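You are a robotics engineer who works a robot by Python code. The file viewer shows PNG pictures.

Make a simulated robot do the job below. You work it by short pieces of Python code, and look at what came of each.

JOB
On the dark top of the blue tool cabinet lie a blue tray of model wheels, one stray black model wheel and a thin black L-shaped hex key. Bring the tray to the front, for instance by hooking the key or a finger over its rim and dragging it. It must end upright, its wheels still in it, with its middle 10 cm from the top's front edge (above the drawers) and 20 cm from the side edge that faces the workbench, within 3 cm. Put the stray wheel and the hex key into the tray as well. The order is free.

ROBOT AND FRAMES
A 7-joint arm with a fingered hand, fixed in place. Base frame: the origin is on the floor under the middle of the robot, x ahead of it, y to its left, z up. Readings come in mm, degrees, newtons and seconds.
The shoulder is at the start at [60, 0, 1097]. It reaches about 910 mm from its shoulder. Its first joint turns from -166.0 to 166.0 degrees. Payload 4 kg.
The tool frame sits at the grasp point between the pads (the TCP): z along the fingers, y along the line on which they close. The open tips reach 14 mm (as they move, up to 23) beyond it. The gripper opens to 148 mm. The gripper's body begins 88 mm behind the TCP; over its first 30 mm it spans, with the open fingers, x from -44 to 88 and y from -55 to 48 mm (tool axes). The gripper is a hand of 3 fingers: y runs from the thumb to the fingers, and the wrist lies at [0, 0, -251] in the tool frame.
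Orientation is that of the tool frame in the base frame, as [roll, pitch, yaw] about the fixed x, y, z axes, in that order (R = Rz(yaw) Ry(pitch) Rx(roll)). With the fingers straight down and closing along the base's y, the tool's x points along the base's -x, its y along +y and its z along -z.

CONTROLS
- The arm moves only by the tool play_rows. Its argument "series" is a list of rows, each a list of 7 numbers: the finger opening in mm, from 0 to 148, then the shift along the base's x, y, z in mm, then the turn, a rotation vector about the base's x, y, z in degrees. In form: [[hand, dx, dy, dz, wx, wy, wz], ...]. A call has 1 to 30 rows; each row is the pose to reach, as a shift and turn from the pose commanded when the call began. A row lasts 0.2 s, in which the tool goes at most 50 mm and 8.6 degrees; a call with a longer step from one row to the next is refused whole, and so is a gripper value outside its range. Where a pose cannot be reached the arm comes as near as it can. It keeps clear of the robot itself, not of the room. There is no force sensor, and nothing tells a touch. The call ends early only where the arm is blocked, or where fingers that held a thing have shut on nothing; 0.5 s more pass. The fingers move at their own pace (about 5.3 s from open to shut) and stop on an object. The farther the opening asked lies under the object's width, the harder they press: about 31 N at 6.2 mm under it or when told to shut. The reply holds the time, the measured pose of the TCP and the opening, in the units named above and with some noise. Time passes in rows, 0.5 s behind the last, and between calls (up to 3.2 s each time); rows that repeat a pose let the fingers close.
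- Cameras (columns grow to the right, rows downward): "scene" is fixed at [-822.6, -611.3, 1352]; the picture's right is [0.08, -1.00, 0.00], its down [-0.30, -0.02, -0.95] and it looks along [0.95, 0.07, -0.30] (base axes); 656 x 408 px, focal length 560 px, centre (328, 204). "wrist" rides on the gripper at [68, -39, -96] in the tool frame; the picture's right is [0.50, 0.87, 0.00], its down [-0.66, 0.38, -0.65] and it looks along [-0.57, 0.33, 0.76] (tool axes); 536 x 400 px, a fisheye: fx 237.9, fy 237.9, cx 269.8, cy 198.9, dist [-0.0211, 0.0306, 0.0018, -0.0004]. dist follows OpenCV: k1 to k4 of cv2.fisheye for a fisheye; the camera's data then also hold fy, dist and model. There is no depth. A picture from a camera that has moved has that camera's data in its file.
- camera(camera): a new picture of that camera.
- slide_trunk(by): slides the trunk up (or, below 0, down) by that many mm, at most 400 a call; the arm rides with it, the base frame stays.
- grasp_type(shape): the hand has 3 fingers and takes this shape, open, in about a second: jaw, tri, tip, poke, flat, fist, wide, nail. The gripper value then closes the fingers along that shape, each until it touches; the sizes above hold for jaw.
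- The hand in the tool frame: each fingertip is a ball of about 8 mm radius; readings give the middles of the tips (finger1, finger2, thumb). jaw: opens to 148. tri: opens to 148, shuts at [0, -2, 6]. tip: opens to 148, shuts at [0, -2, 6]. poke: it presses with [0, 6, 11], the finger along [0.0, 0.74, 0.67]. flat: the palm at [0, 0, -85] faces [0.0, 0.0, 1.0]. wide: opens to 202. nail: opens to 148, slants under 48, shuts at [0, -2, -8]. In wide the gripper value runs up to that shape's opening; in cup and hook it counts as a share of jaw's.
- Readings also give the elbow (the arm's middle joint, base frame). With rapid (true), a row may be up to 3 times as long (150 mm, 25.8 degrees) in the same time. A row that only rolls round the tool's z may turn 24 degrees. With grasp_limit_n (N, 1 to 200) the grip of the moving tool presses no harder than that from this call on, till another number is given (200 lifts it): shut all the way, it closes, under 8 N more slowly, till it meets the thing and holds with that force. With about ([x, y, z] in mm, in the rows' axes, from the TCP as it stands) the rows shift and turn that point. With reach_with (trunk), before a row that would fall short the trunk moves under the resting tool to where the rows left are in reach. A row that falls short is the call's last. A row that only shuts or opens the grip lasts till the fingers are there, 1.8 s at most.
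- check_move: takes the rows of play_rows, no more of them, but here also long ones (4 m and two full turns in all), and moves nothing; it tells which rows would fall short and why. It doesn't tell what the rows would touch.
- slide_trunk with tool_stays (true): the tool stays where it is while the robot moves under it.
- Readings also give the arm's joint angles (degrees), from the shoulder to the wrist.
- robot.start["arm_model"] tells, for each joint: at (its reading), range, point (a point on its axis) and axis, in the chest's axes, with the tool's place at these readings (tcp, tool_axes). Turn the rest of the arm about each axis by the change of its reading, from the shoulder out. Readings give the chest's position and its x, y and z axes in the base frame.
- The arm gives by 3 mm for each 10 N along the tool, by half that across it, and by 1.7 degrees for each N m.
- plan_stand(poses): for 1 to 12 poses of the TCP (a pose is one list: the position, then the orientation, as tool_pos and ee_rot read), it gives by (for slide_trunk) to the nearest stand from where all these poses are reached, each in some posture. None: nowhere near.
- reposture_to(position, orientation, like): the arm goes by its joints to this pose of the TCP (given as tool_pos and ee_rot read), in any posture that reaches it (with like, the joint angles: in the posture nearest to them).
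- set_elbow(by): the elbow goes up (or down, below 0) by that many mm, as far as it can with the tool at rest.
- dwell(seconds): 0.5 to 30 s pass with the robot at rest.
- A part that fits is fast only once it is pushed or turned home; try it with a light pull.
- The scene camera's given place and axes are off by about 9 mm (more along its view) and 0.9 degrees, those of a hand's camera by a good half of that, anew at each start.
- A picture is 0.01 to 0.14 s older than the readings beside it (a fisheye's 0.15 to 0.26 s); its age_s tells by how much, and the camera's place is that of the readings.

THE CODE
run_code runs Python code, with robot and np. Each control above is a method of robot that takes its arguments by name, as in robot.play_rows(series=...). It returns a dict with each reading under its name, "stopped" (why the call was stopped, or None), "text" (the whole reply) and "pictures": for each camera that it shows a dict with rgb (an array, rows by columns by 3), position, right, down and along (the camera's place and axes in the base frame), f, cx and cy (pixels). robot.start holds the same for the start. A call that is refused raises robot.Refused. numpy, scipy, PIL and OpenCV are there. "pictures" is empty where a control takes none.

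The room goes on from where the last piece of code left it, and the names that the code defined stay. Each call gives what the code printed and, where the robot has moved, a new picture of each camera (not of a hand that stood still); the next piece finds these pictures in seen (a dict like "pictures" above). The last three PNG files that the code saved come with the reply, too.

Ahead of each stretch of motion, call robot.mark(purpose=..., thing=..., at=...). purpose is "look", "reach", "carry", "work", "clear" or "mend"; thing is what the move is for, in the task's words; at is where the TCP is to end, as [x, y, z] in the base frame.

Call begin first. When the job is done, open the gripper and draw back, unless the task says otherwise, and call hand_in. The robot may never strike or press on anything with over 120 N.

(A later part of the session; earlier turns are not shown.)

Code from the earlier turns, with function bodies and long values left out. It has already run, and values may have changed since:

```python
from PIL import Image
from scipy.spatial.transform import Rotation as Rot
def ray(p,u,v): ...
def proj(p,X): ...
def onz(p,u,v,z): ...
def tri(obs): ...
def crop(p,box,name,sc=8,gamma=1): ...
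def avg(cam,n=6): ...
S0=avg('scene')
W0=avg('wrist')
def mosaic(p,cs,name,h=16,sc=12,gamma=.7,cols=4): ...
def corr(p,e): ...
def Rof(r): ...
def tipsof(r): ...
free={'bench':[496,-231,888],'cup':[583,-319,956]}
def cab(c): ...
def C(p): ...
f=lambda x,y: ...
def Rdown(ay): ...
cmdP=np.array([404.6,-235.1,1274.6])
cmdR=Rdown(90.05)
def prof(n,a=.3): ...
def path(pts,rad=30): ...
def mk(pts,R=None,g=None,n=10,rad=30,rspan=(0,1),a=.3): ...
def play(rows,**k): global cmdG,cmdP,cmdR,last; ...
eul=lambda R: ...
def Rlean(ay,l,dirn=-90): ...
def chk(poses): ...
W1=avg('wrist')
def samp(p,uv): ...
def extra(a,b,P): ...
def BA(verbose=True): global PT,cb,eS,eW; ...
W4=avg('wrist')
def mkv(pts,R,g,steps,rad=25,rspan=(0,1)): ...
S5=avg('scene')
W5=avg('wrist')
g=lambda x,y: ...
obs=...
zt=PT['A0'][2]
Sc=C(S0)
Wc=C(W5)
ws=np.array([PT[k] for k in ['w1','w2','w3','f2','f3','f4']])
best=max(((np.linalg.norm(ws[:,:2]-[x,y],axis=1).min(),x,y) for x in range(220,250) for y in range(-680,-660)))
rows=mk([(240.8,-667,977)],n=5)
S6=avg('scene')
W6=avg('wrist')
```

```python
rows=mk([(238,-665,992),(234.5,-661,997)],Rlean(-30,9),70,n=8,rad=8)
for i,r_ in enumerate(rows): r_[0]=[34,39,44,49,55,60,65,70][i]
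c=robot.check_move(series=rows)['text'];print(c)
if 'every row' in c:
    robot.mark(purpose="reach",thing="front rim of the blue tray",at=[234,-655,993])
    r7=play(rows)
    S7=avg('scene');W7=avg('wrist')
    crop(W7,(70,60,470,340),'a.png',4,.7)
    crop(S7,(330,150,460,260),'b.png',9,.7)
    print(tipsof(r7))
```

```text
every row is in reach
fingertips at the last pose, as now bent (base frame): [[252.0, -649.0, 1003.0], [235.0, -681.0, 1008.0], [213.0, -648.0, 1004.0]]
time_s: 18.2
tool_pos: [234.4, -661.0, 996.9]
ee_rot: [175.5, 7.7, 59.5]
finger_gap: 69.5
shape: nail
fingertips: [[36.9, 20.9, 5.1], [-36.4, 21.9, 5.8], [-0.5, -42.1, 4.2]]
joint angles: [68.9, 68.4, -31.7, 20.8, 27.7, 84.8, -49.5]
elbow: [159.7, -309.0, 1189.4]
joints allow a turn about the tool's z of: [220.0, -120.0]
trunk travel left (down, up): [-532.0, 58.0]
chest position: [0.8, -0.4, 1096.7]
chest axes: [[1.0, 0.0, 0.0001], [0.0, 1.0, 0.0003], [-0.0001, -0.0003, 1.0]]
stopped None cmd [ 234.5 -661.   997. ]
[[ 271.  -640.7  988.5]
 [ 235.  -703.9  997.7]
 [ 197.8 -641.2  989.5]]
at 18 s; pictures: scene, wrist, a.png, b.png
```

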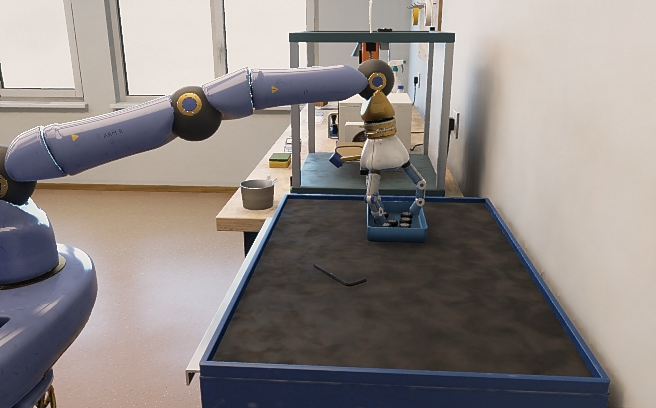

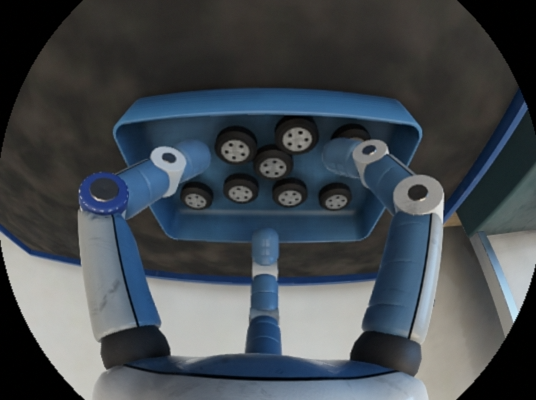

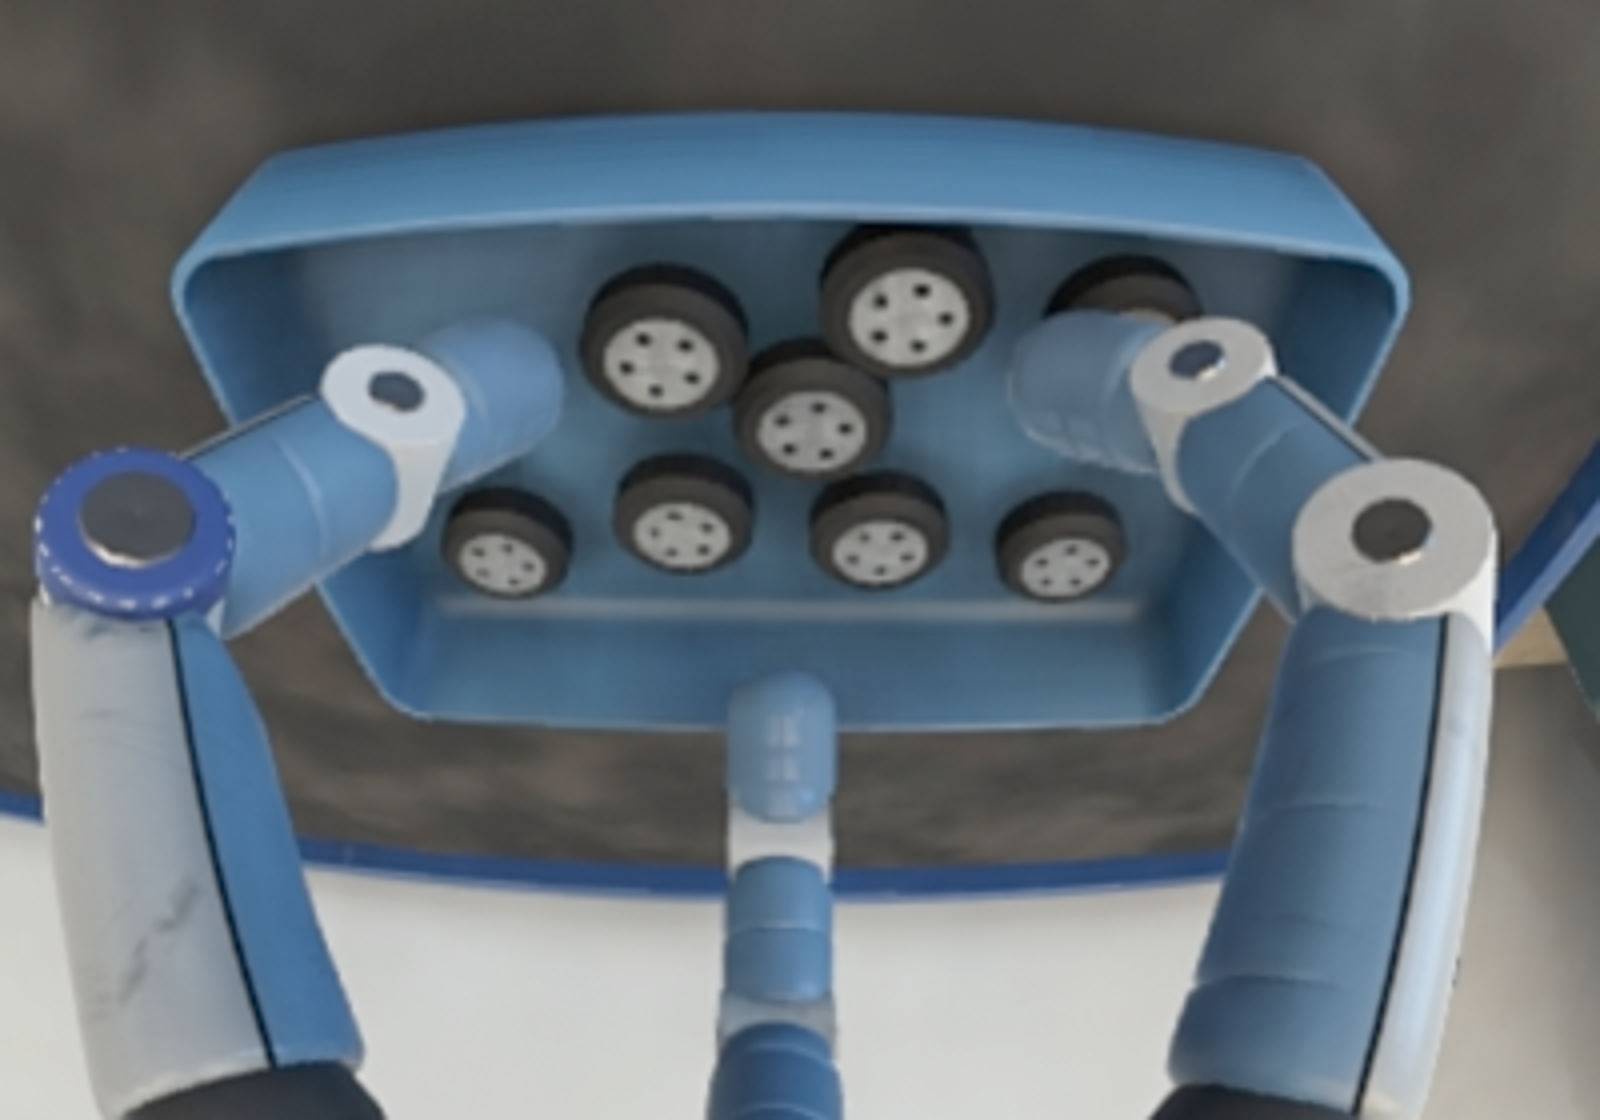

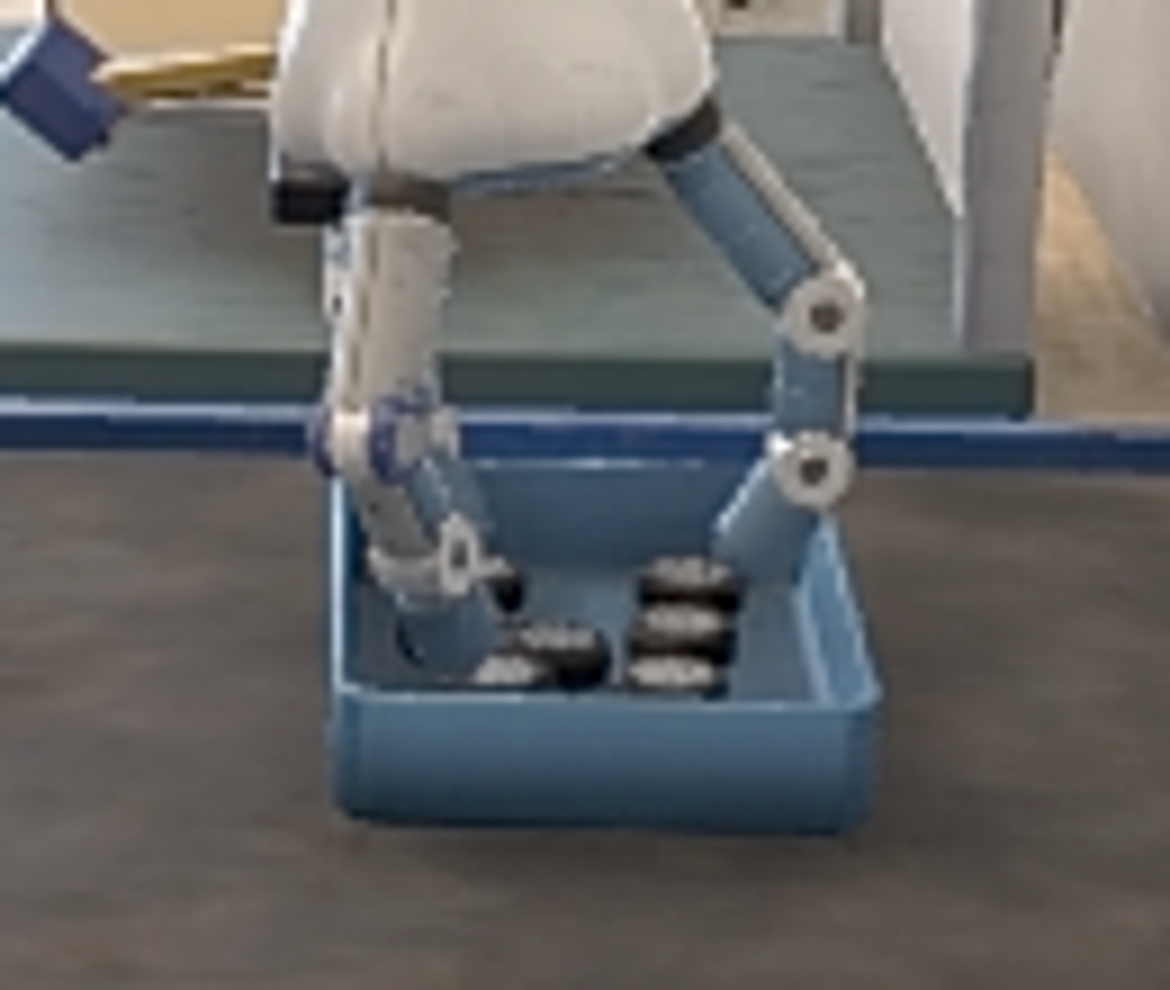

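```python
print('outer corner',onz(Sc,285.3,193.7,PT['A'][2]),onz(Sc,199,365,PT['A'][2]),onz(C(W0),164.3,38,PT['A'][2]))
def absrows(L):
    return [[float(x) for x in np.r_[g_,np.array(P)-cmdP,Rot.from_matrix(R@cmdR.T).as_rotvec(degrees=True)]] for g_,P,R in L]
L=[(70,(234.5,-659.5,994.5),Rlean(-30,8.6)),(70,(234.5,-656,990.5),Rlean(-30,7.8)),(70,(234.5,-651.5,988),Rlean(-30,7))]
st=np.array([5,7,9,11,12,12,12,12,12,12,11,10,8,6,4,2.]);u=np.cumsum(st)/st.sum()
for k in u:
    l=7*max(0,1-k/.5)
    L.append((70,(234.5+(217.5-234.5)*k,-651.5+(651.5-505)*k,985.4+21*np.sin(np.radians(l))),Rlean(-30,l)))
rows=absrows(L);c=robot.check_move(series=rows)['text'];print(c)
if 'every row' in c:
    robot.mark(purpose="work",thing="blue tray of model wheels",at=[217.5,-505,985])
    r8=play(rows)
    S8=avg('scene');W8=avg('wrist')
    crop(W8,(70,30,470,310),'a.png',4,.7)
    crop(S8,(260,150,390,260),'b.png',9,.7)
    print(tipsof(r8))
```

```text
outer corner [ 417.8 -427.7  968.3] [-265.2 -428.4  968.3] [ 419.3 -427.5  968.3]
every row is in reach
fingertips at the last pose, as now bent (base frame): [[254.0, -484.0, 980.0], [218.0, -548.0, 980.0], [181.0, -484.0, 981.0]]
time_s: 22.3
tool_pos: [216.3, -505.5, 988.2]
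ee_rot: [179.7, 0.5, 59.8]
finger_gap: 69.9
shape: nail
fingertips: [[36.9, 20.9, 5.1], [-36.5, 20.8, 4.7], [0.8, -43.3, 4.7]]
joint angles: [49.5, 39.5, -36.1, 82.0, 24.1, 65.7, -59.0]
elbow: [198.4, -192.5, 1336.5]
joints allow a turn about the tool's z of: [250.0, -160.0]
trunk travel left (down, up): [-532.0, 58.0]
chest position: [0.8, 0.1, 1097.0]
chest axes: [[1.0, 0.0, 0.0001], [0.0, 1.0, -0.0002], [-0.0001, 0.0002, 1.0]]
stopped None cmd [ 217.5 -505.   985.4]
[[ 252.9 -484.2  982.9]
 [ 215.9 -547.6  983.9]
 [ 179.3 -483.1  983.3]]
at 22 s; pictures: scene, wrist, a.png, b.png
```

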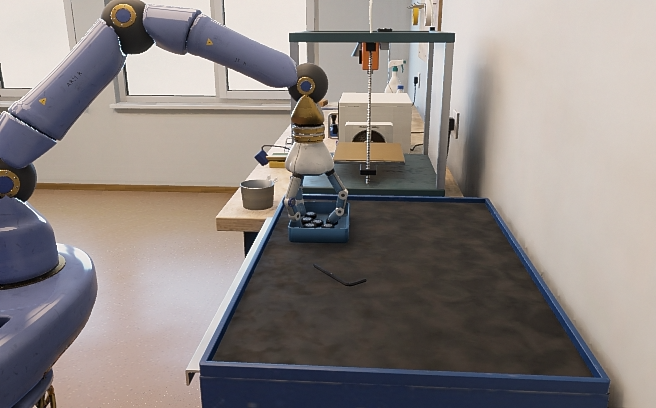

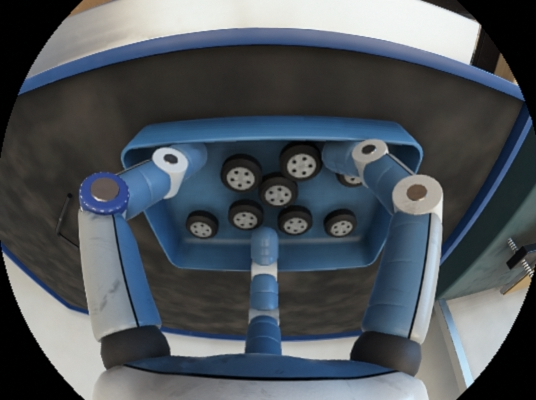

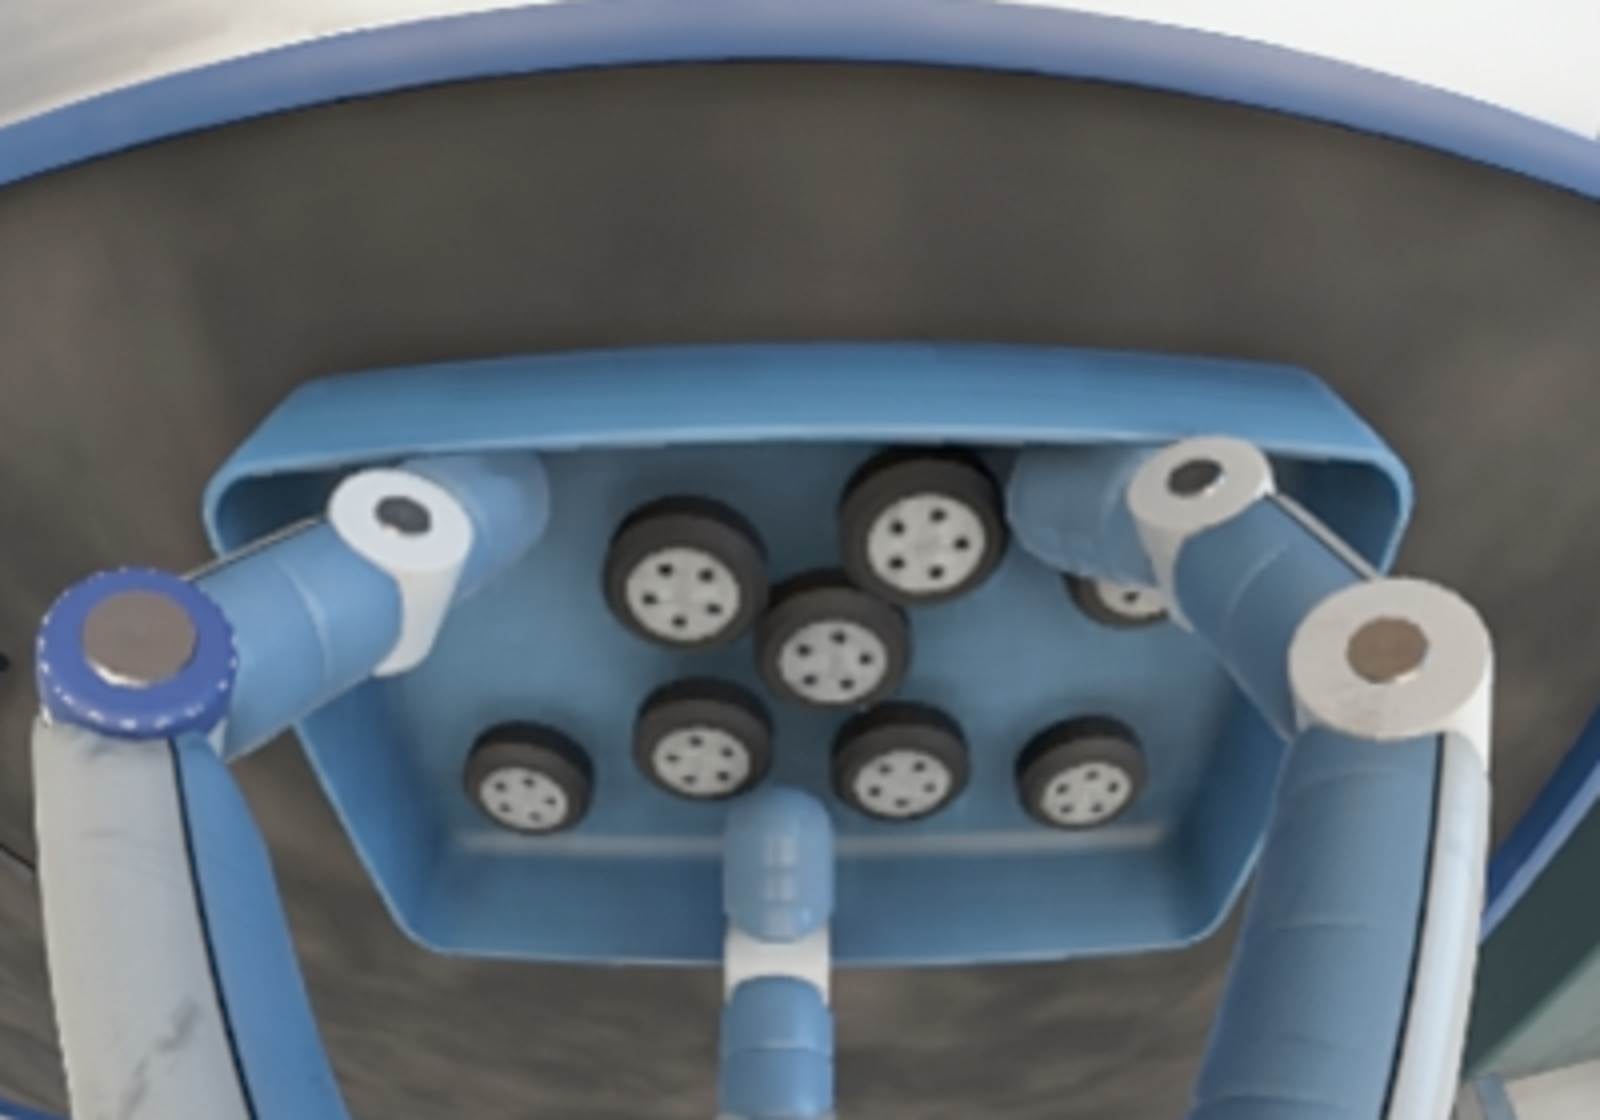

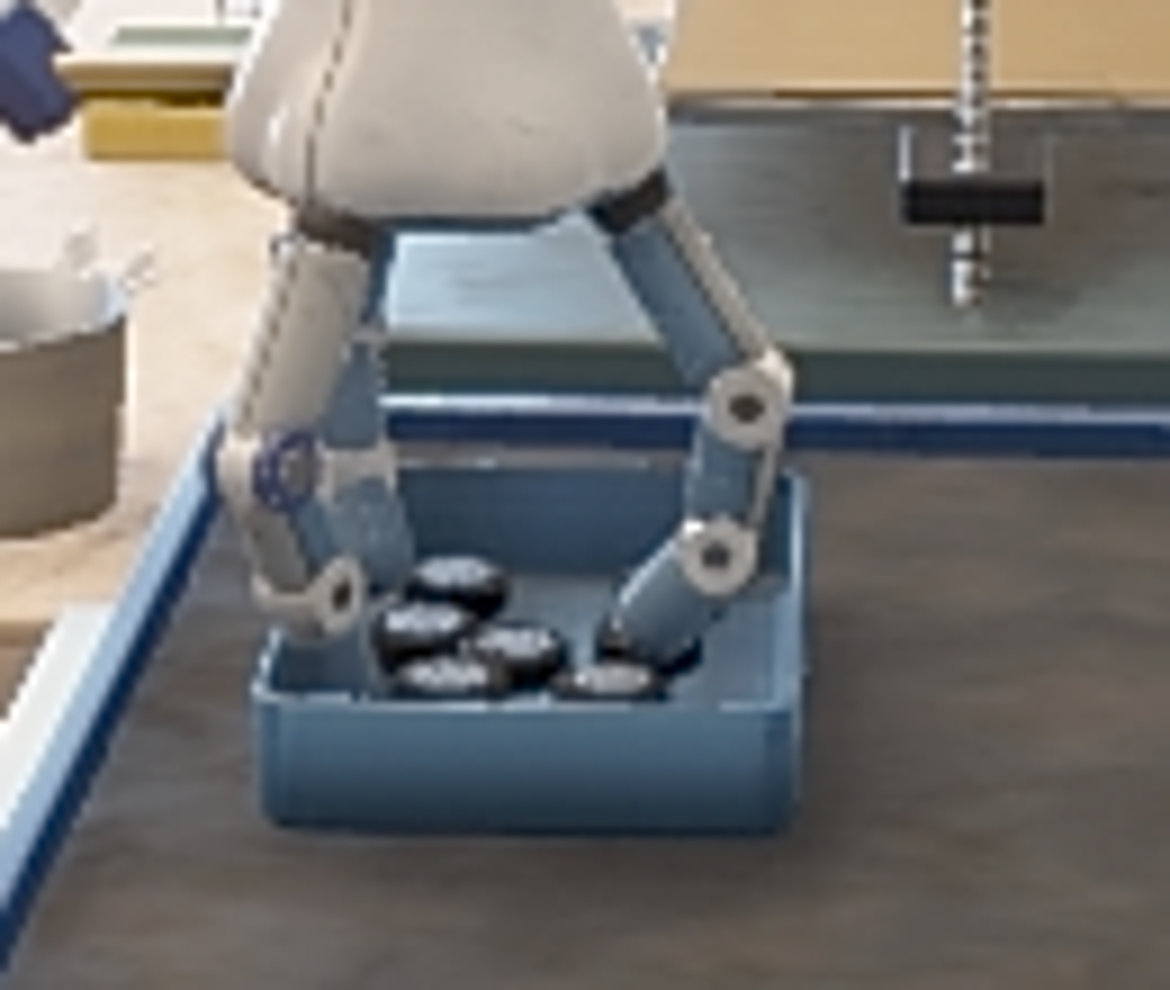

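```python
g=lambda x,y:(70+x/4,30+y/4);Wc=C(W8);zr=zt+30.5
rim=np.array([onz(Wc,*g(*q),zr) for q in [(560,432),(1000,425),(340,815),(1240,880),(600,960),(1000,960)]]);print(rim)
print('centre',(rim[2,0]+rim[3,0])/2,(rim[:2,1].mean()+rim[4:,1].mean())/2)
print('front inner',[onz(Wc,*g(*q),PT['A'][2]) for q in [(300,103),(800,58),(1300,118)]],'outer',onz(Wc,270,27.5,PT['A'][2]-1))
print('A',onz(Wc,525,101,PT['A'][2]))
h=lambda x,y:(260+x/9,150+y/9)
print([onz(Sc,*h(*q),zr) for q in [(250,700),(803,712),(808,465)]])
print('key',PT['kend'],PT['kdot'],onz(C(W1),135.5,143,zt+5),onz(C(W4),78,207,zt+5),onz(Sc,*f(728,983),zt+5))
d=PT['kend']-PT['kdot'];print(np.degrees(np.arctan2(d[1],d[0])))
def topview(p,x0,x1,y0,y1,z,sc=8):
    X,Y=np.meshgrid(np.arange(x0,x1,1/sc),np.arange(y1,y0,-1/sc));uv=proj(C(p),np.stack([X.ravel(),Y.ravel(),np.full(X.size,z)],1))
    a=samp(p,uv).reshape(X.shape+(3,));return ((a/255)**.6*255).astype(np.uint8)
Image.fromarray(np.hstack([topview(p,-55,55,-630,-520,zt+3.5,5) for p in (W1,W4,S0)])).save('a.png')
```

```text
[[ 193.  -472.1  988.4]
 [ 242.1 -471.2  988.4]
 [ 142.2 -540.1  988.4]
 [ 300.6 -557.3  988.4]
 [ 182.  -580.7  988.4]
 [ 258.4 -580.   988.4]]
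centre 221.3603065105264 -526.0115838479132
front inner [array([ 158.1, -432.6,  968.3]), array([ 219.7, -433.3,  968.3]), array([ 281.4, -434.1,  968.3])] outer [ 219.7 -425.1  967.3]
A [ 397.2 -434.1  968.3]
[array([ 139. , -473.7,  988.4]), array([ 140.3, -585.1,  988.4]), array([ 304.4, -580.1,  988.4])]
key [  40.  -531.8  963.1] [   3.  -562.1  963.1] [ -25.7 -588.4  962.9] [ -23.6 -587.2  962.9] [ -13.  -617.4  962.9]
39.265602296347254
at 22 s; pictures: a.png
```

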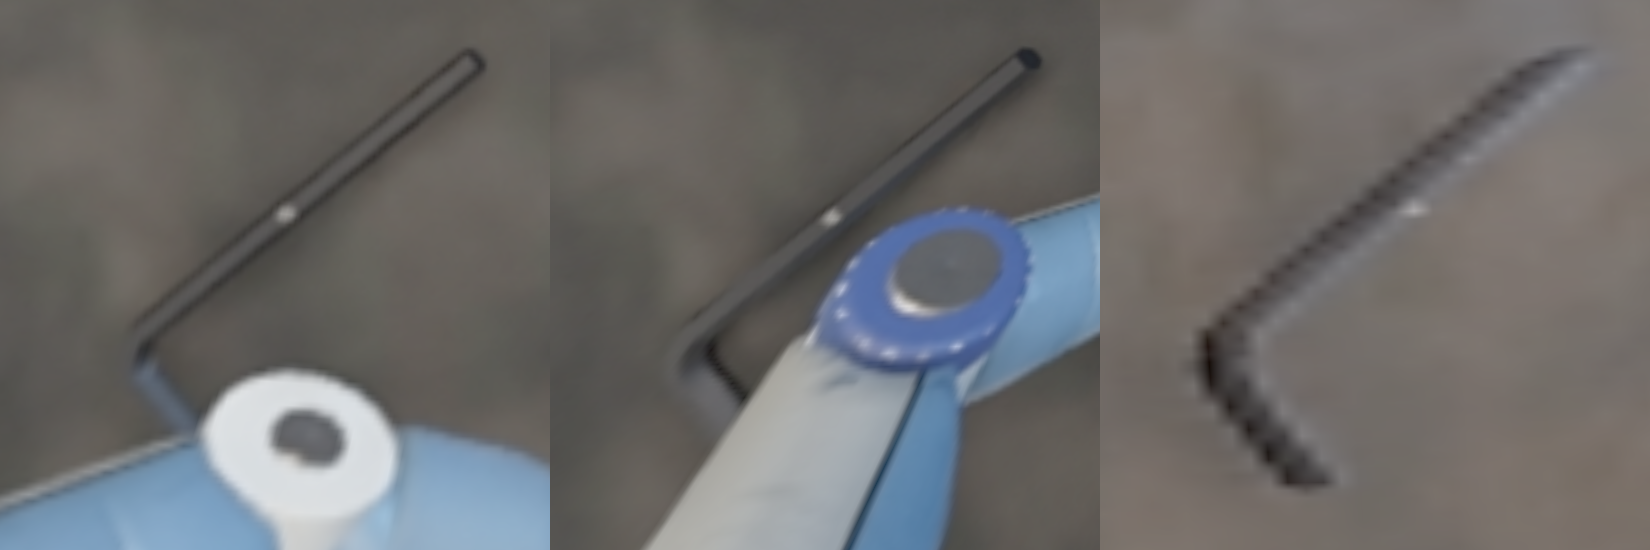

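```python
rows=mk([(216,-513,1032),(8.5,-561.8,1025),(8.5,-561.8,980)],Rdown(-50.7),24,n=17,rad=30,rspan=(.15,.85),a=.35)
for i,r_ in enumerate(rows): r_[0]=float(np.interp(i,[2,11],[70,24]))
c=robot.check_move(series=rows)['text'];print(c)
if 'every row' in c:
    robot.mark(purpose="reach",thing="hex key",at=[8,-562,958])
    r9=play(rows)
    S9=avg('scene');W9=avg('wrist')
    crop(W9,(70,60,470,340),'a.png',4,.7)
    crop(S9,(260,180,410,300),'b.png',9,.7)
    Image.fromarray(np.hstack([topview(p,-55,55,-630,-520,zt+3.5,7) for p in (W1,W9)])).save('c.png')
    print(tipsof(r9))
```

```text
every row is in reach
fingertips at the last pose, as now bent (base frame): [[50.0, -555.0, 975.0], [-7.0, -602.0, 975.0], [-19.0, -529.0, 975.0]]
time_s: 26.1
tool_pos: [8.6, -562.9, 978.7]
ee_rot: [179.9, -0.3, 39.3]
finger_gap: 24.1
shape: nail
fingertips: [[17.0, 10.2, -8.3], [-17.1, 10.3, -7.7], [0.1, -20.6, -8.3]]
joint angles: [72.9, 48.2, -41.0, 70.5, 31.1, 72.2, -62.8]
elbow: [112.6, -264.5, 1301.1]
joints allow a turn about the tool's z of: [250.0, -150.0]
trunk travel left (down, up): [-532.0, 58.0]
chest position: [0.9, -0.3, 1097.3]
chest axes: [[1.0, 0.0, 0.0], [0.0, 1.0, 0.0001], [0.0, -0.0001, 1.0]]
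stopped None cmd [   8.5 -561.8  980. ]
[[  28.2 -560.   987.1]
 [   1.9 -581.7  986.3]
 [  -4.4 -546.9  987. ]]
at 26 s; pictures: scene, wrist, a.png, b.png, c.png
```

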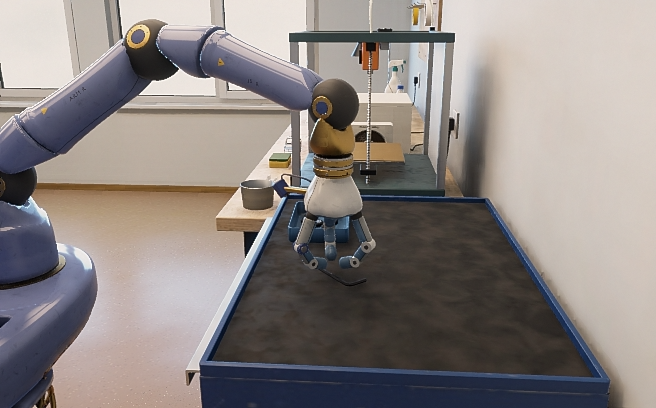

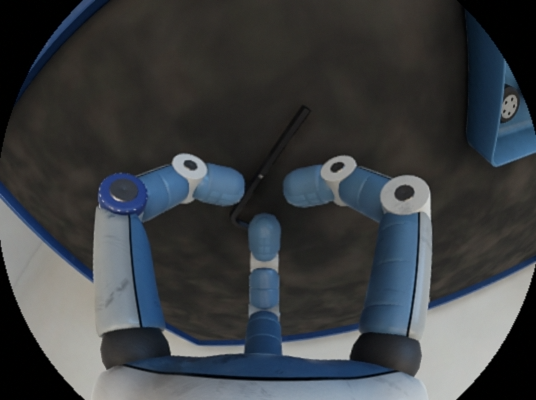

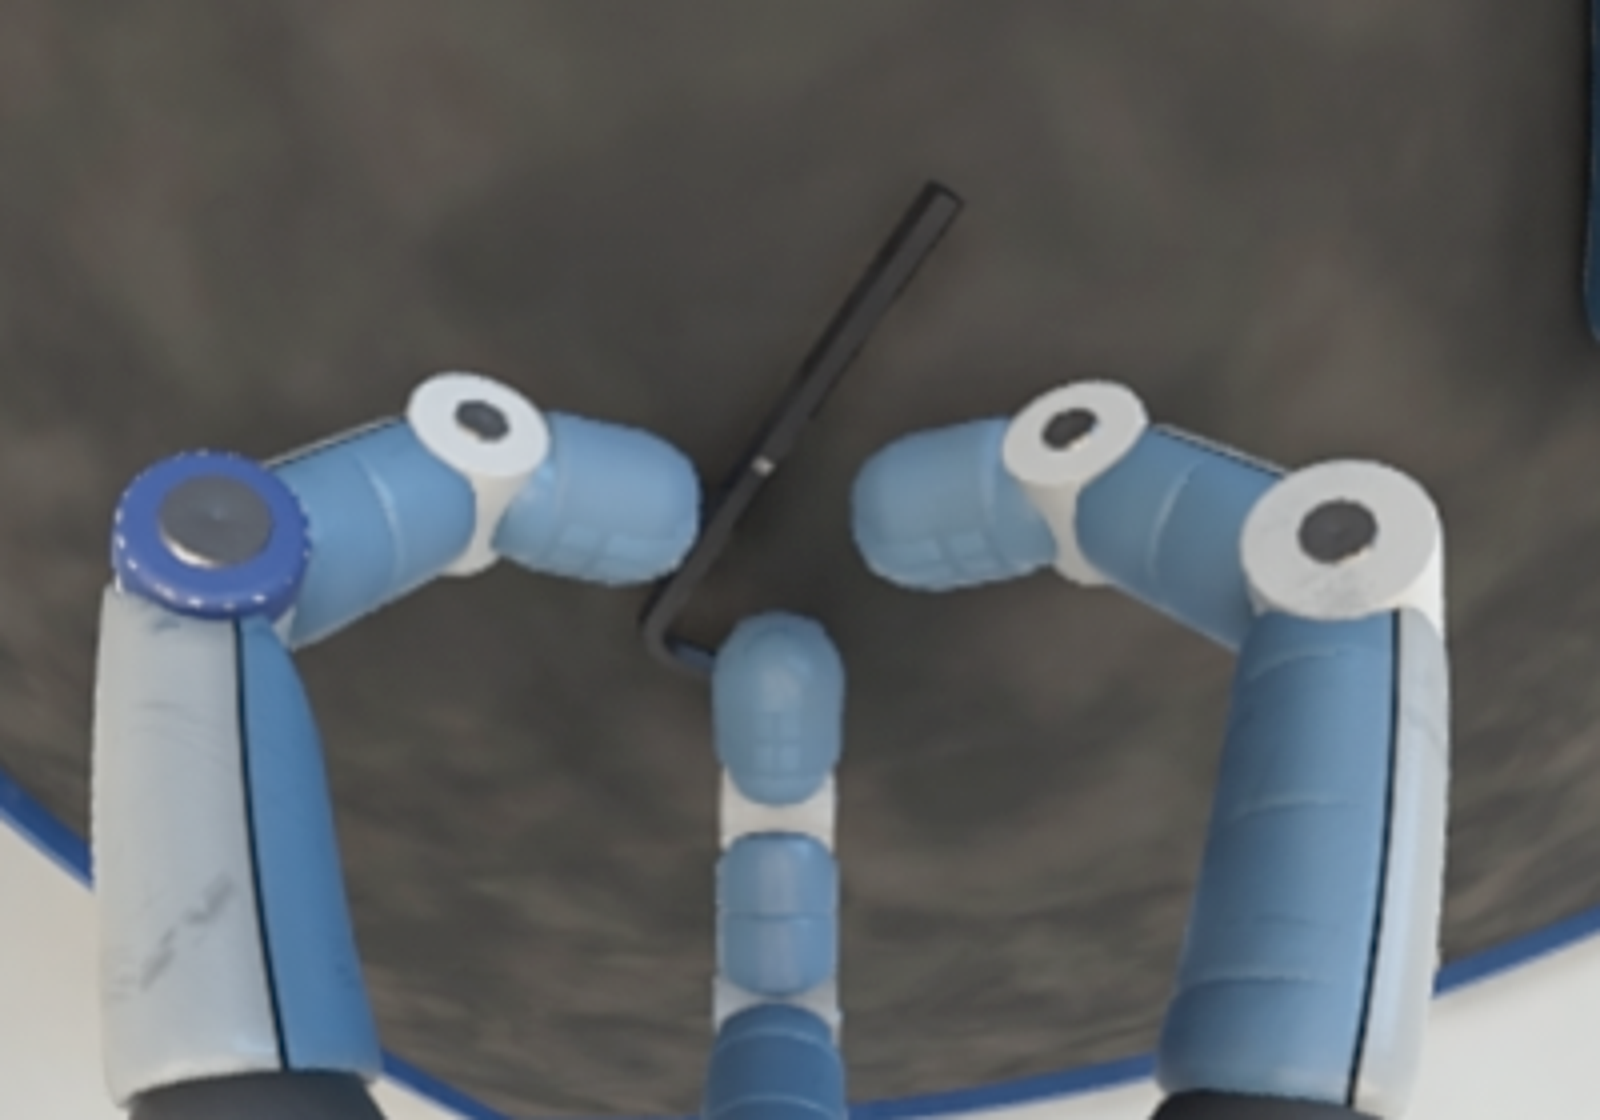

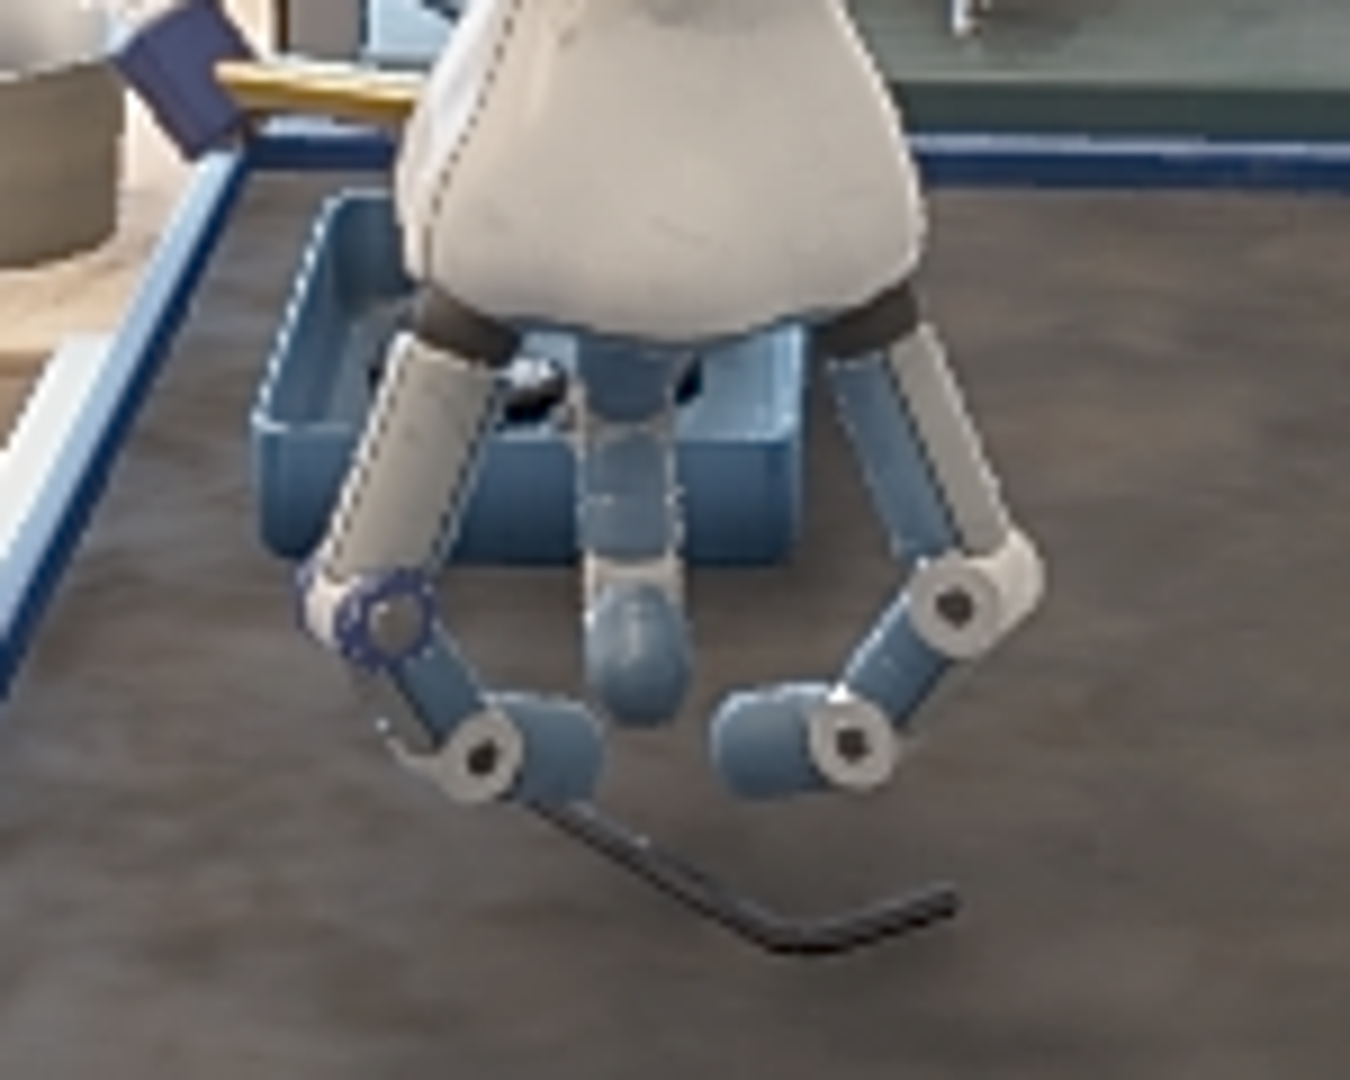

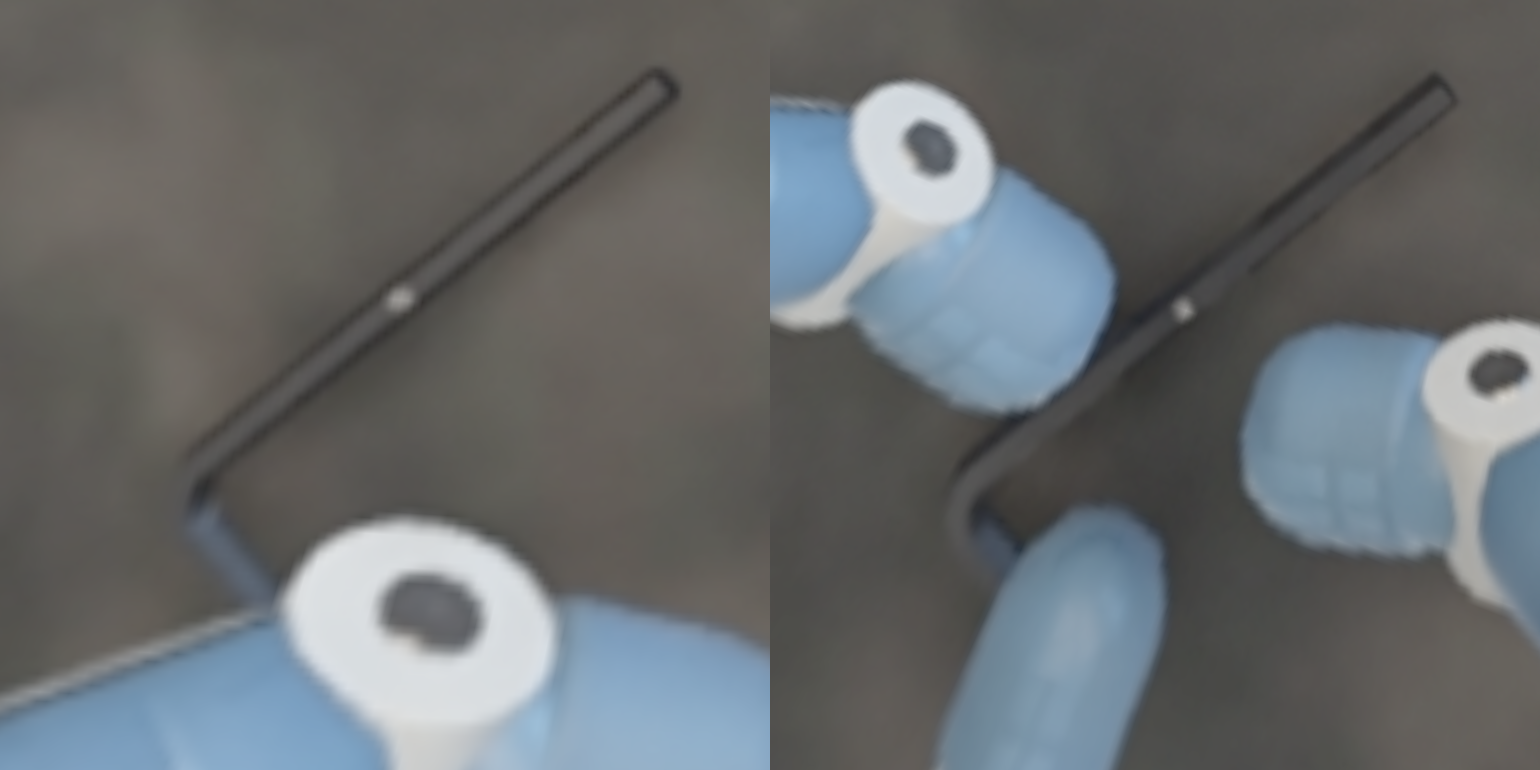

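```python
rows=mk([(8.7,-561.9,957.6)],n=5)
rows.append([0.]+rows[-1][1:])
r10=play(rows,grasp_limit_n=5)
S10=avg('scene');W10=avg('wrist')
crop(W10,(150,100,390,290),'a.png',6,.6)
crop(S10,(285,220,395,300),'b.png',11,.7)
print(tipsof(r10))
```

```text
time_s: 28.9
tool_pos: [9.3, -562.9, 958.6]
ee_rot: [179.8, -0.2, 39.3]
finger_gap: 4.4
shape: nail
fingertips: [[6.4, 4.6, -8.1], [-7.4, 3.8, -8.4], [0.1, -12.7, -8.3]]
joint angles: [73.0, 49.4, -40.2, 72.1, 31.7, 69.5, -63.4]
elbow: [117.3, -267.2, 1295.6]
joints allow a turn about the tool's z of: [250.0, -150.0]
trunk travel left (down, up): [-532.0, 58.0]
chest position: [0.9, 0.0, 1097.3]
chest axes: [[1.0, 0.0, 0.0], [0.0, 1.0, -0.0001], [0.0, 0.0001, 1.0]]
stopped None cmd [   8.7 -561.9  957.6]
[[  17.1 -562.4  966.7]
 [   5.9 -570.5  967. ]
 [   1.3 -553.   966.9]]
at 29 s; pictures: scene, wrist, a.png, b.png
```

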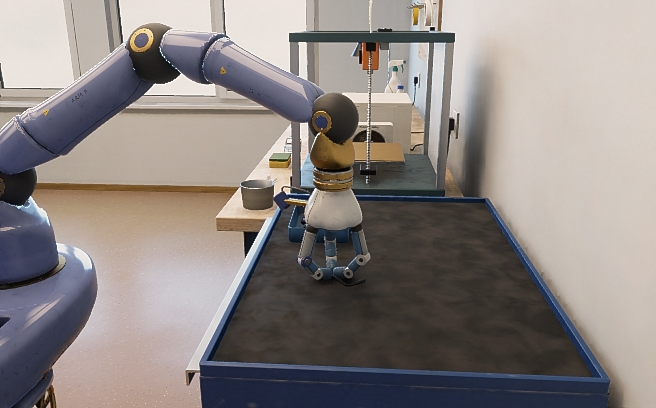

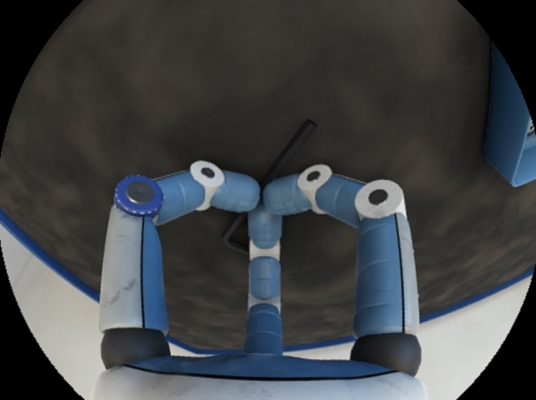

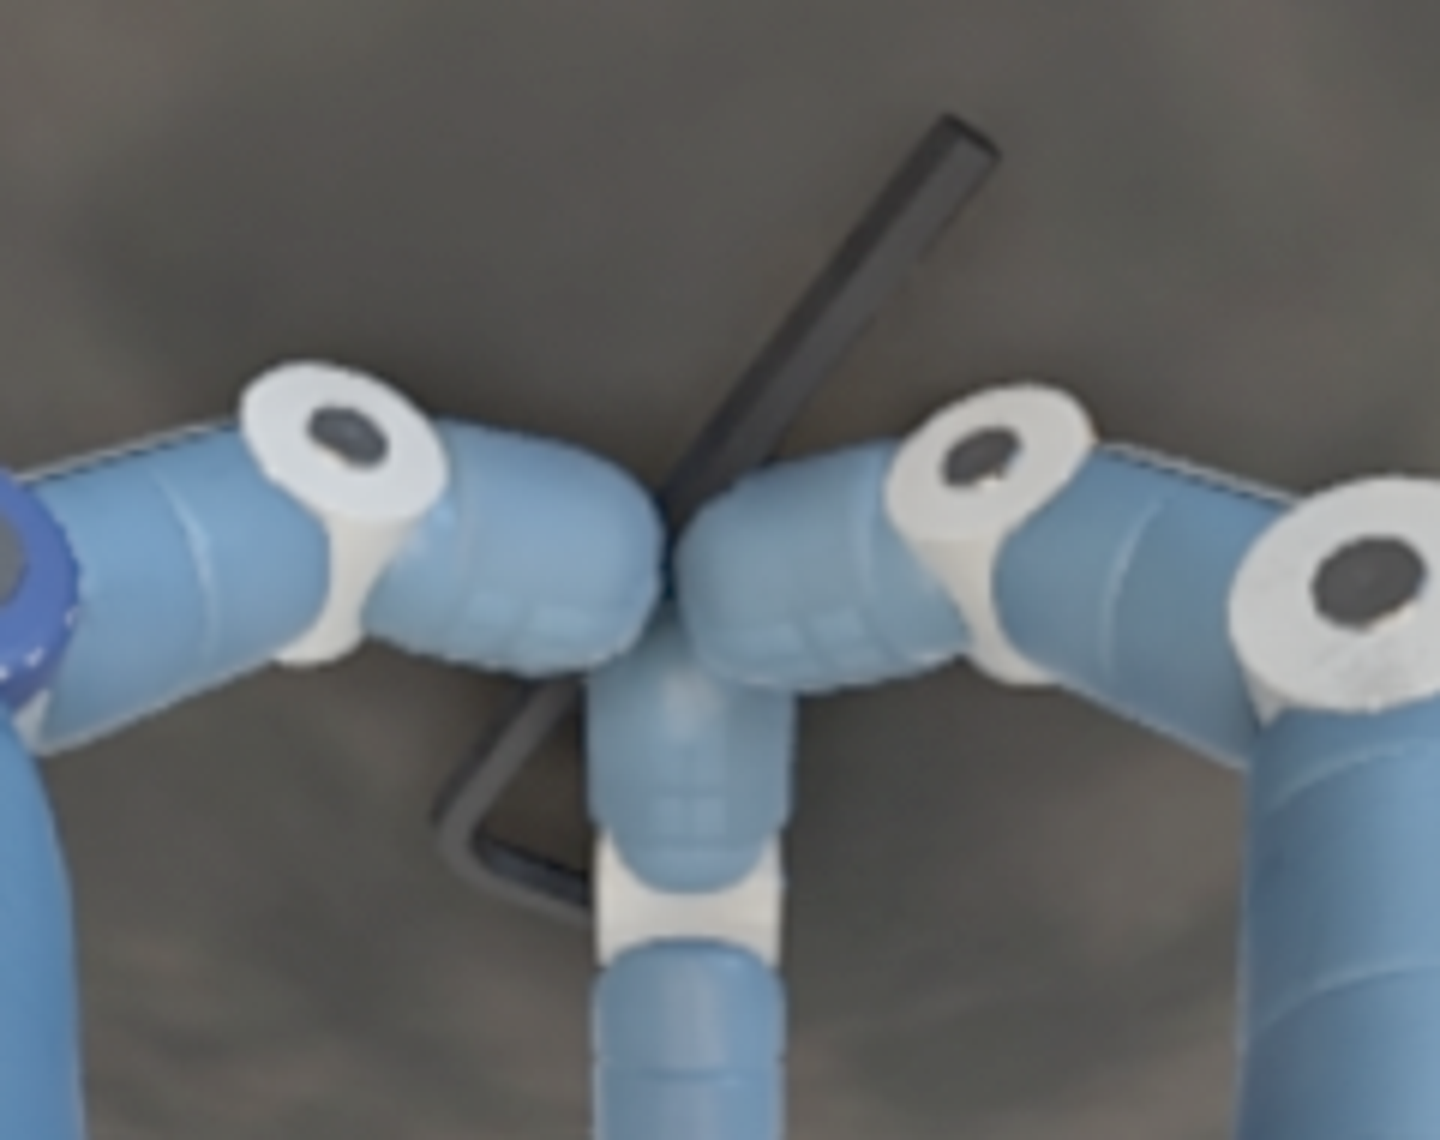

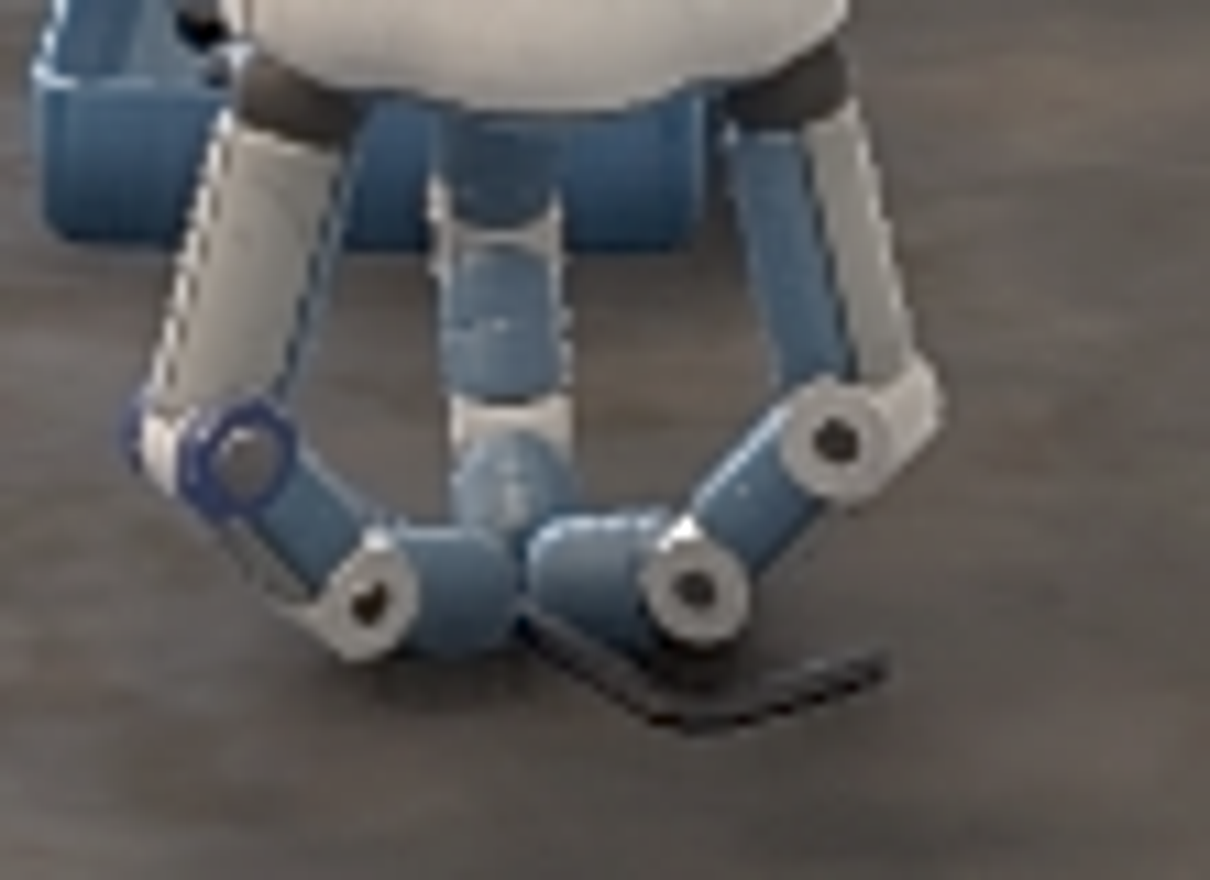

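```python
robot.mark(purpose="carry",thing="hex key",at=[225,-525,976])
r11=play([[0.,0,0,z,0,0,0] for z in (4,11,19,27,35,43,50)])
S11=avg('scene');W11=avg('wrist')
crop(W11,(150,100,390,290),'a.png',6,.6)
crop(S11,(285,200,395,300),'b.png',11,.7)
```

```text
time_s: 30.7
tool_pos: [7.7, -561.5, 1007.8]
ee_rot: [179.9, -0.2, 39.3]
finger_gap: 3.9
shape: nail
fingertips: [[6.4, 4.6, -8.1], [-6.9, 5.3, -7.4], [0.3, -11.2, -7.7]]
joint angles: [73.3, 46.5, -41.0, 68.1, 29.6, 75.7, -61.6]
elbow: [114.2, -256.5, 1305.6]
joints allow a turn about the tool's z of: [250.0, -130.0]
trunk travel left (down, up): [-532.0, 58.0]
chest position: [0.8, -0.1, 1097.3]
chest axes: [[1.0, 0.0, 0.0], [0.0, 1.0, 0.0], [0.0, 0.0, 1.0]]
stopped None cmd [   8.7 -561.9 1007.6]
at 31 s; pictures: scene, wrist, a.png, b.png
```

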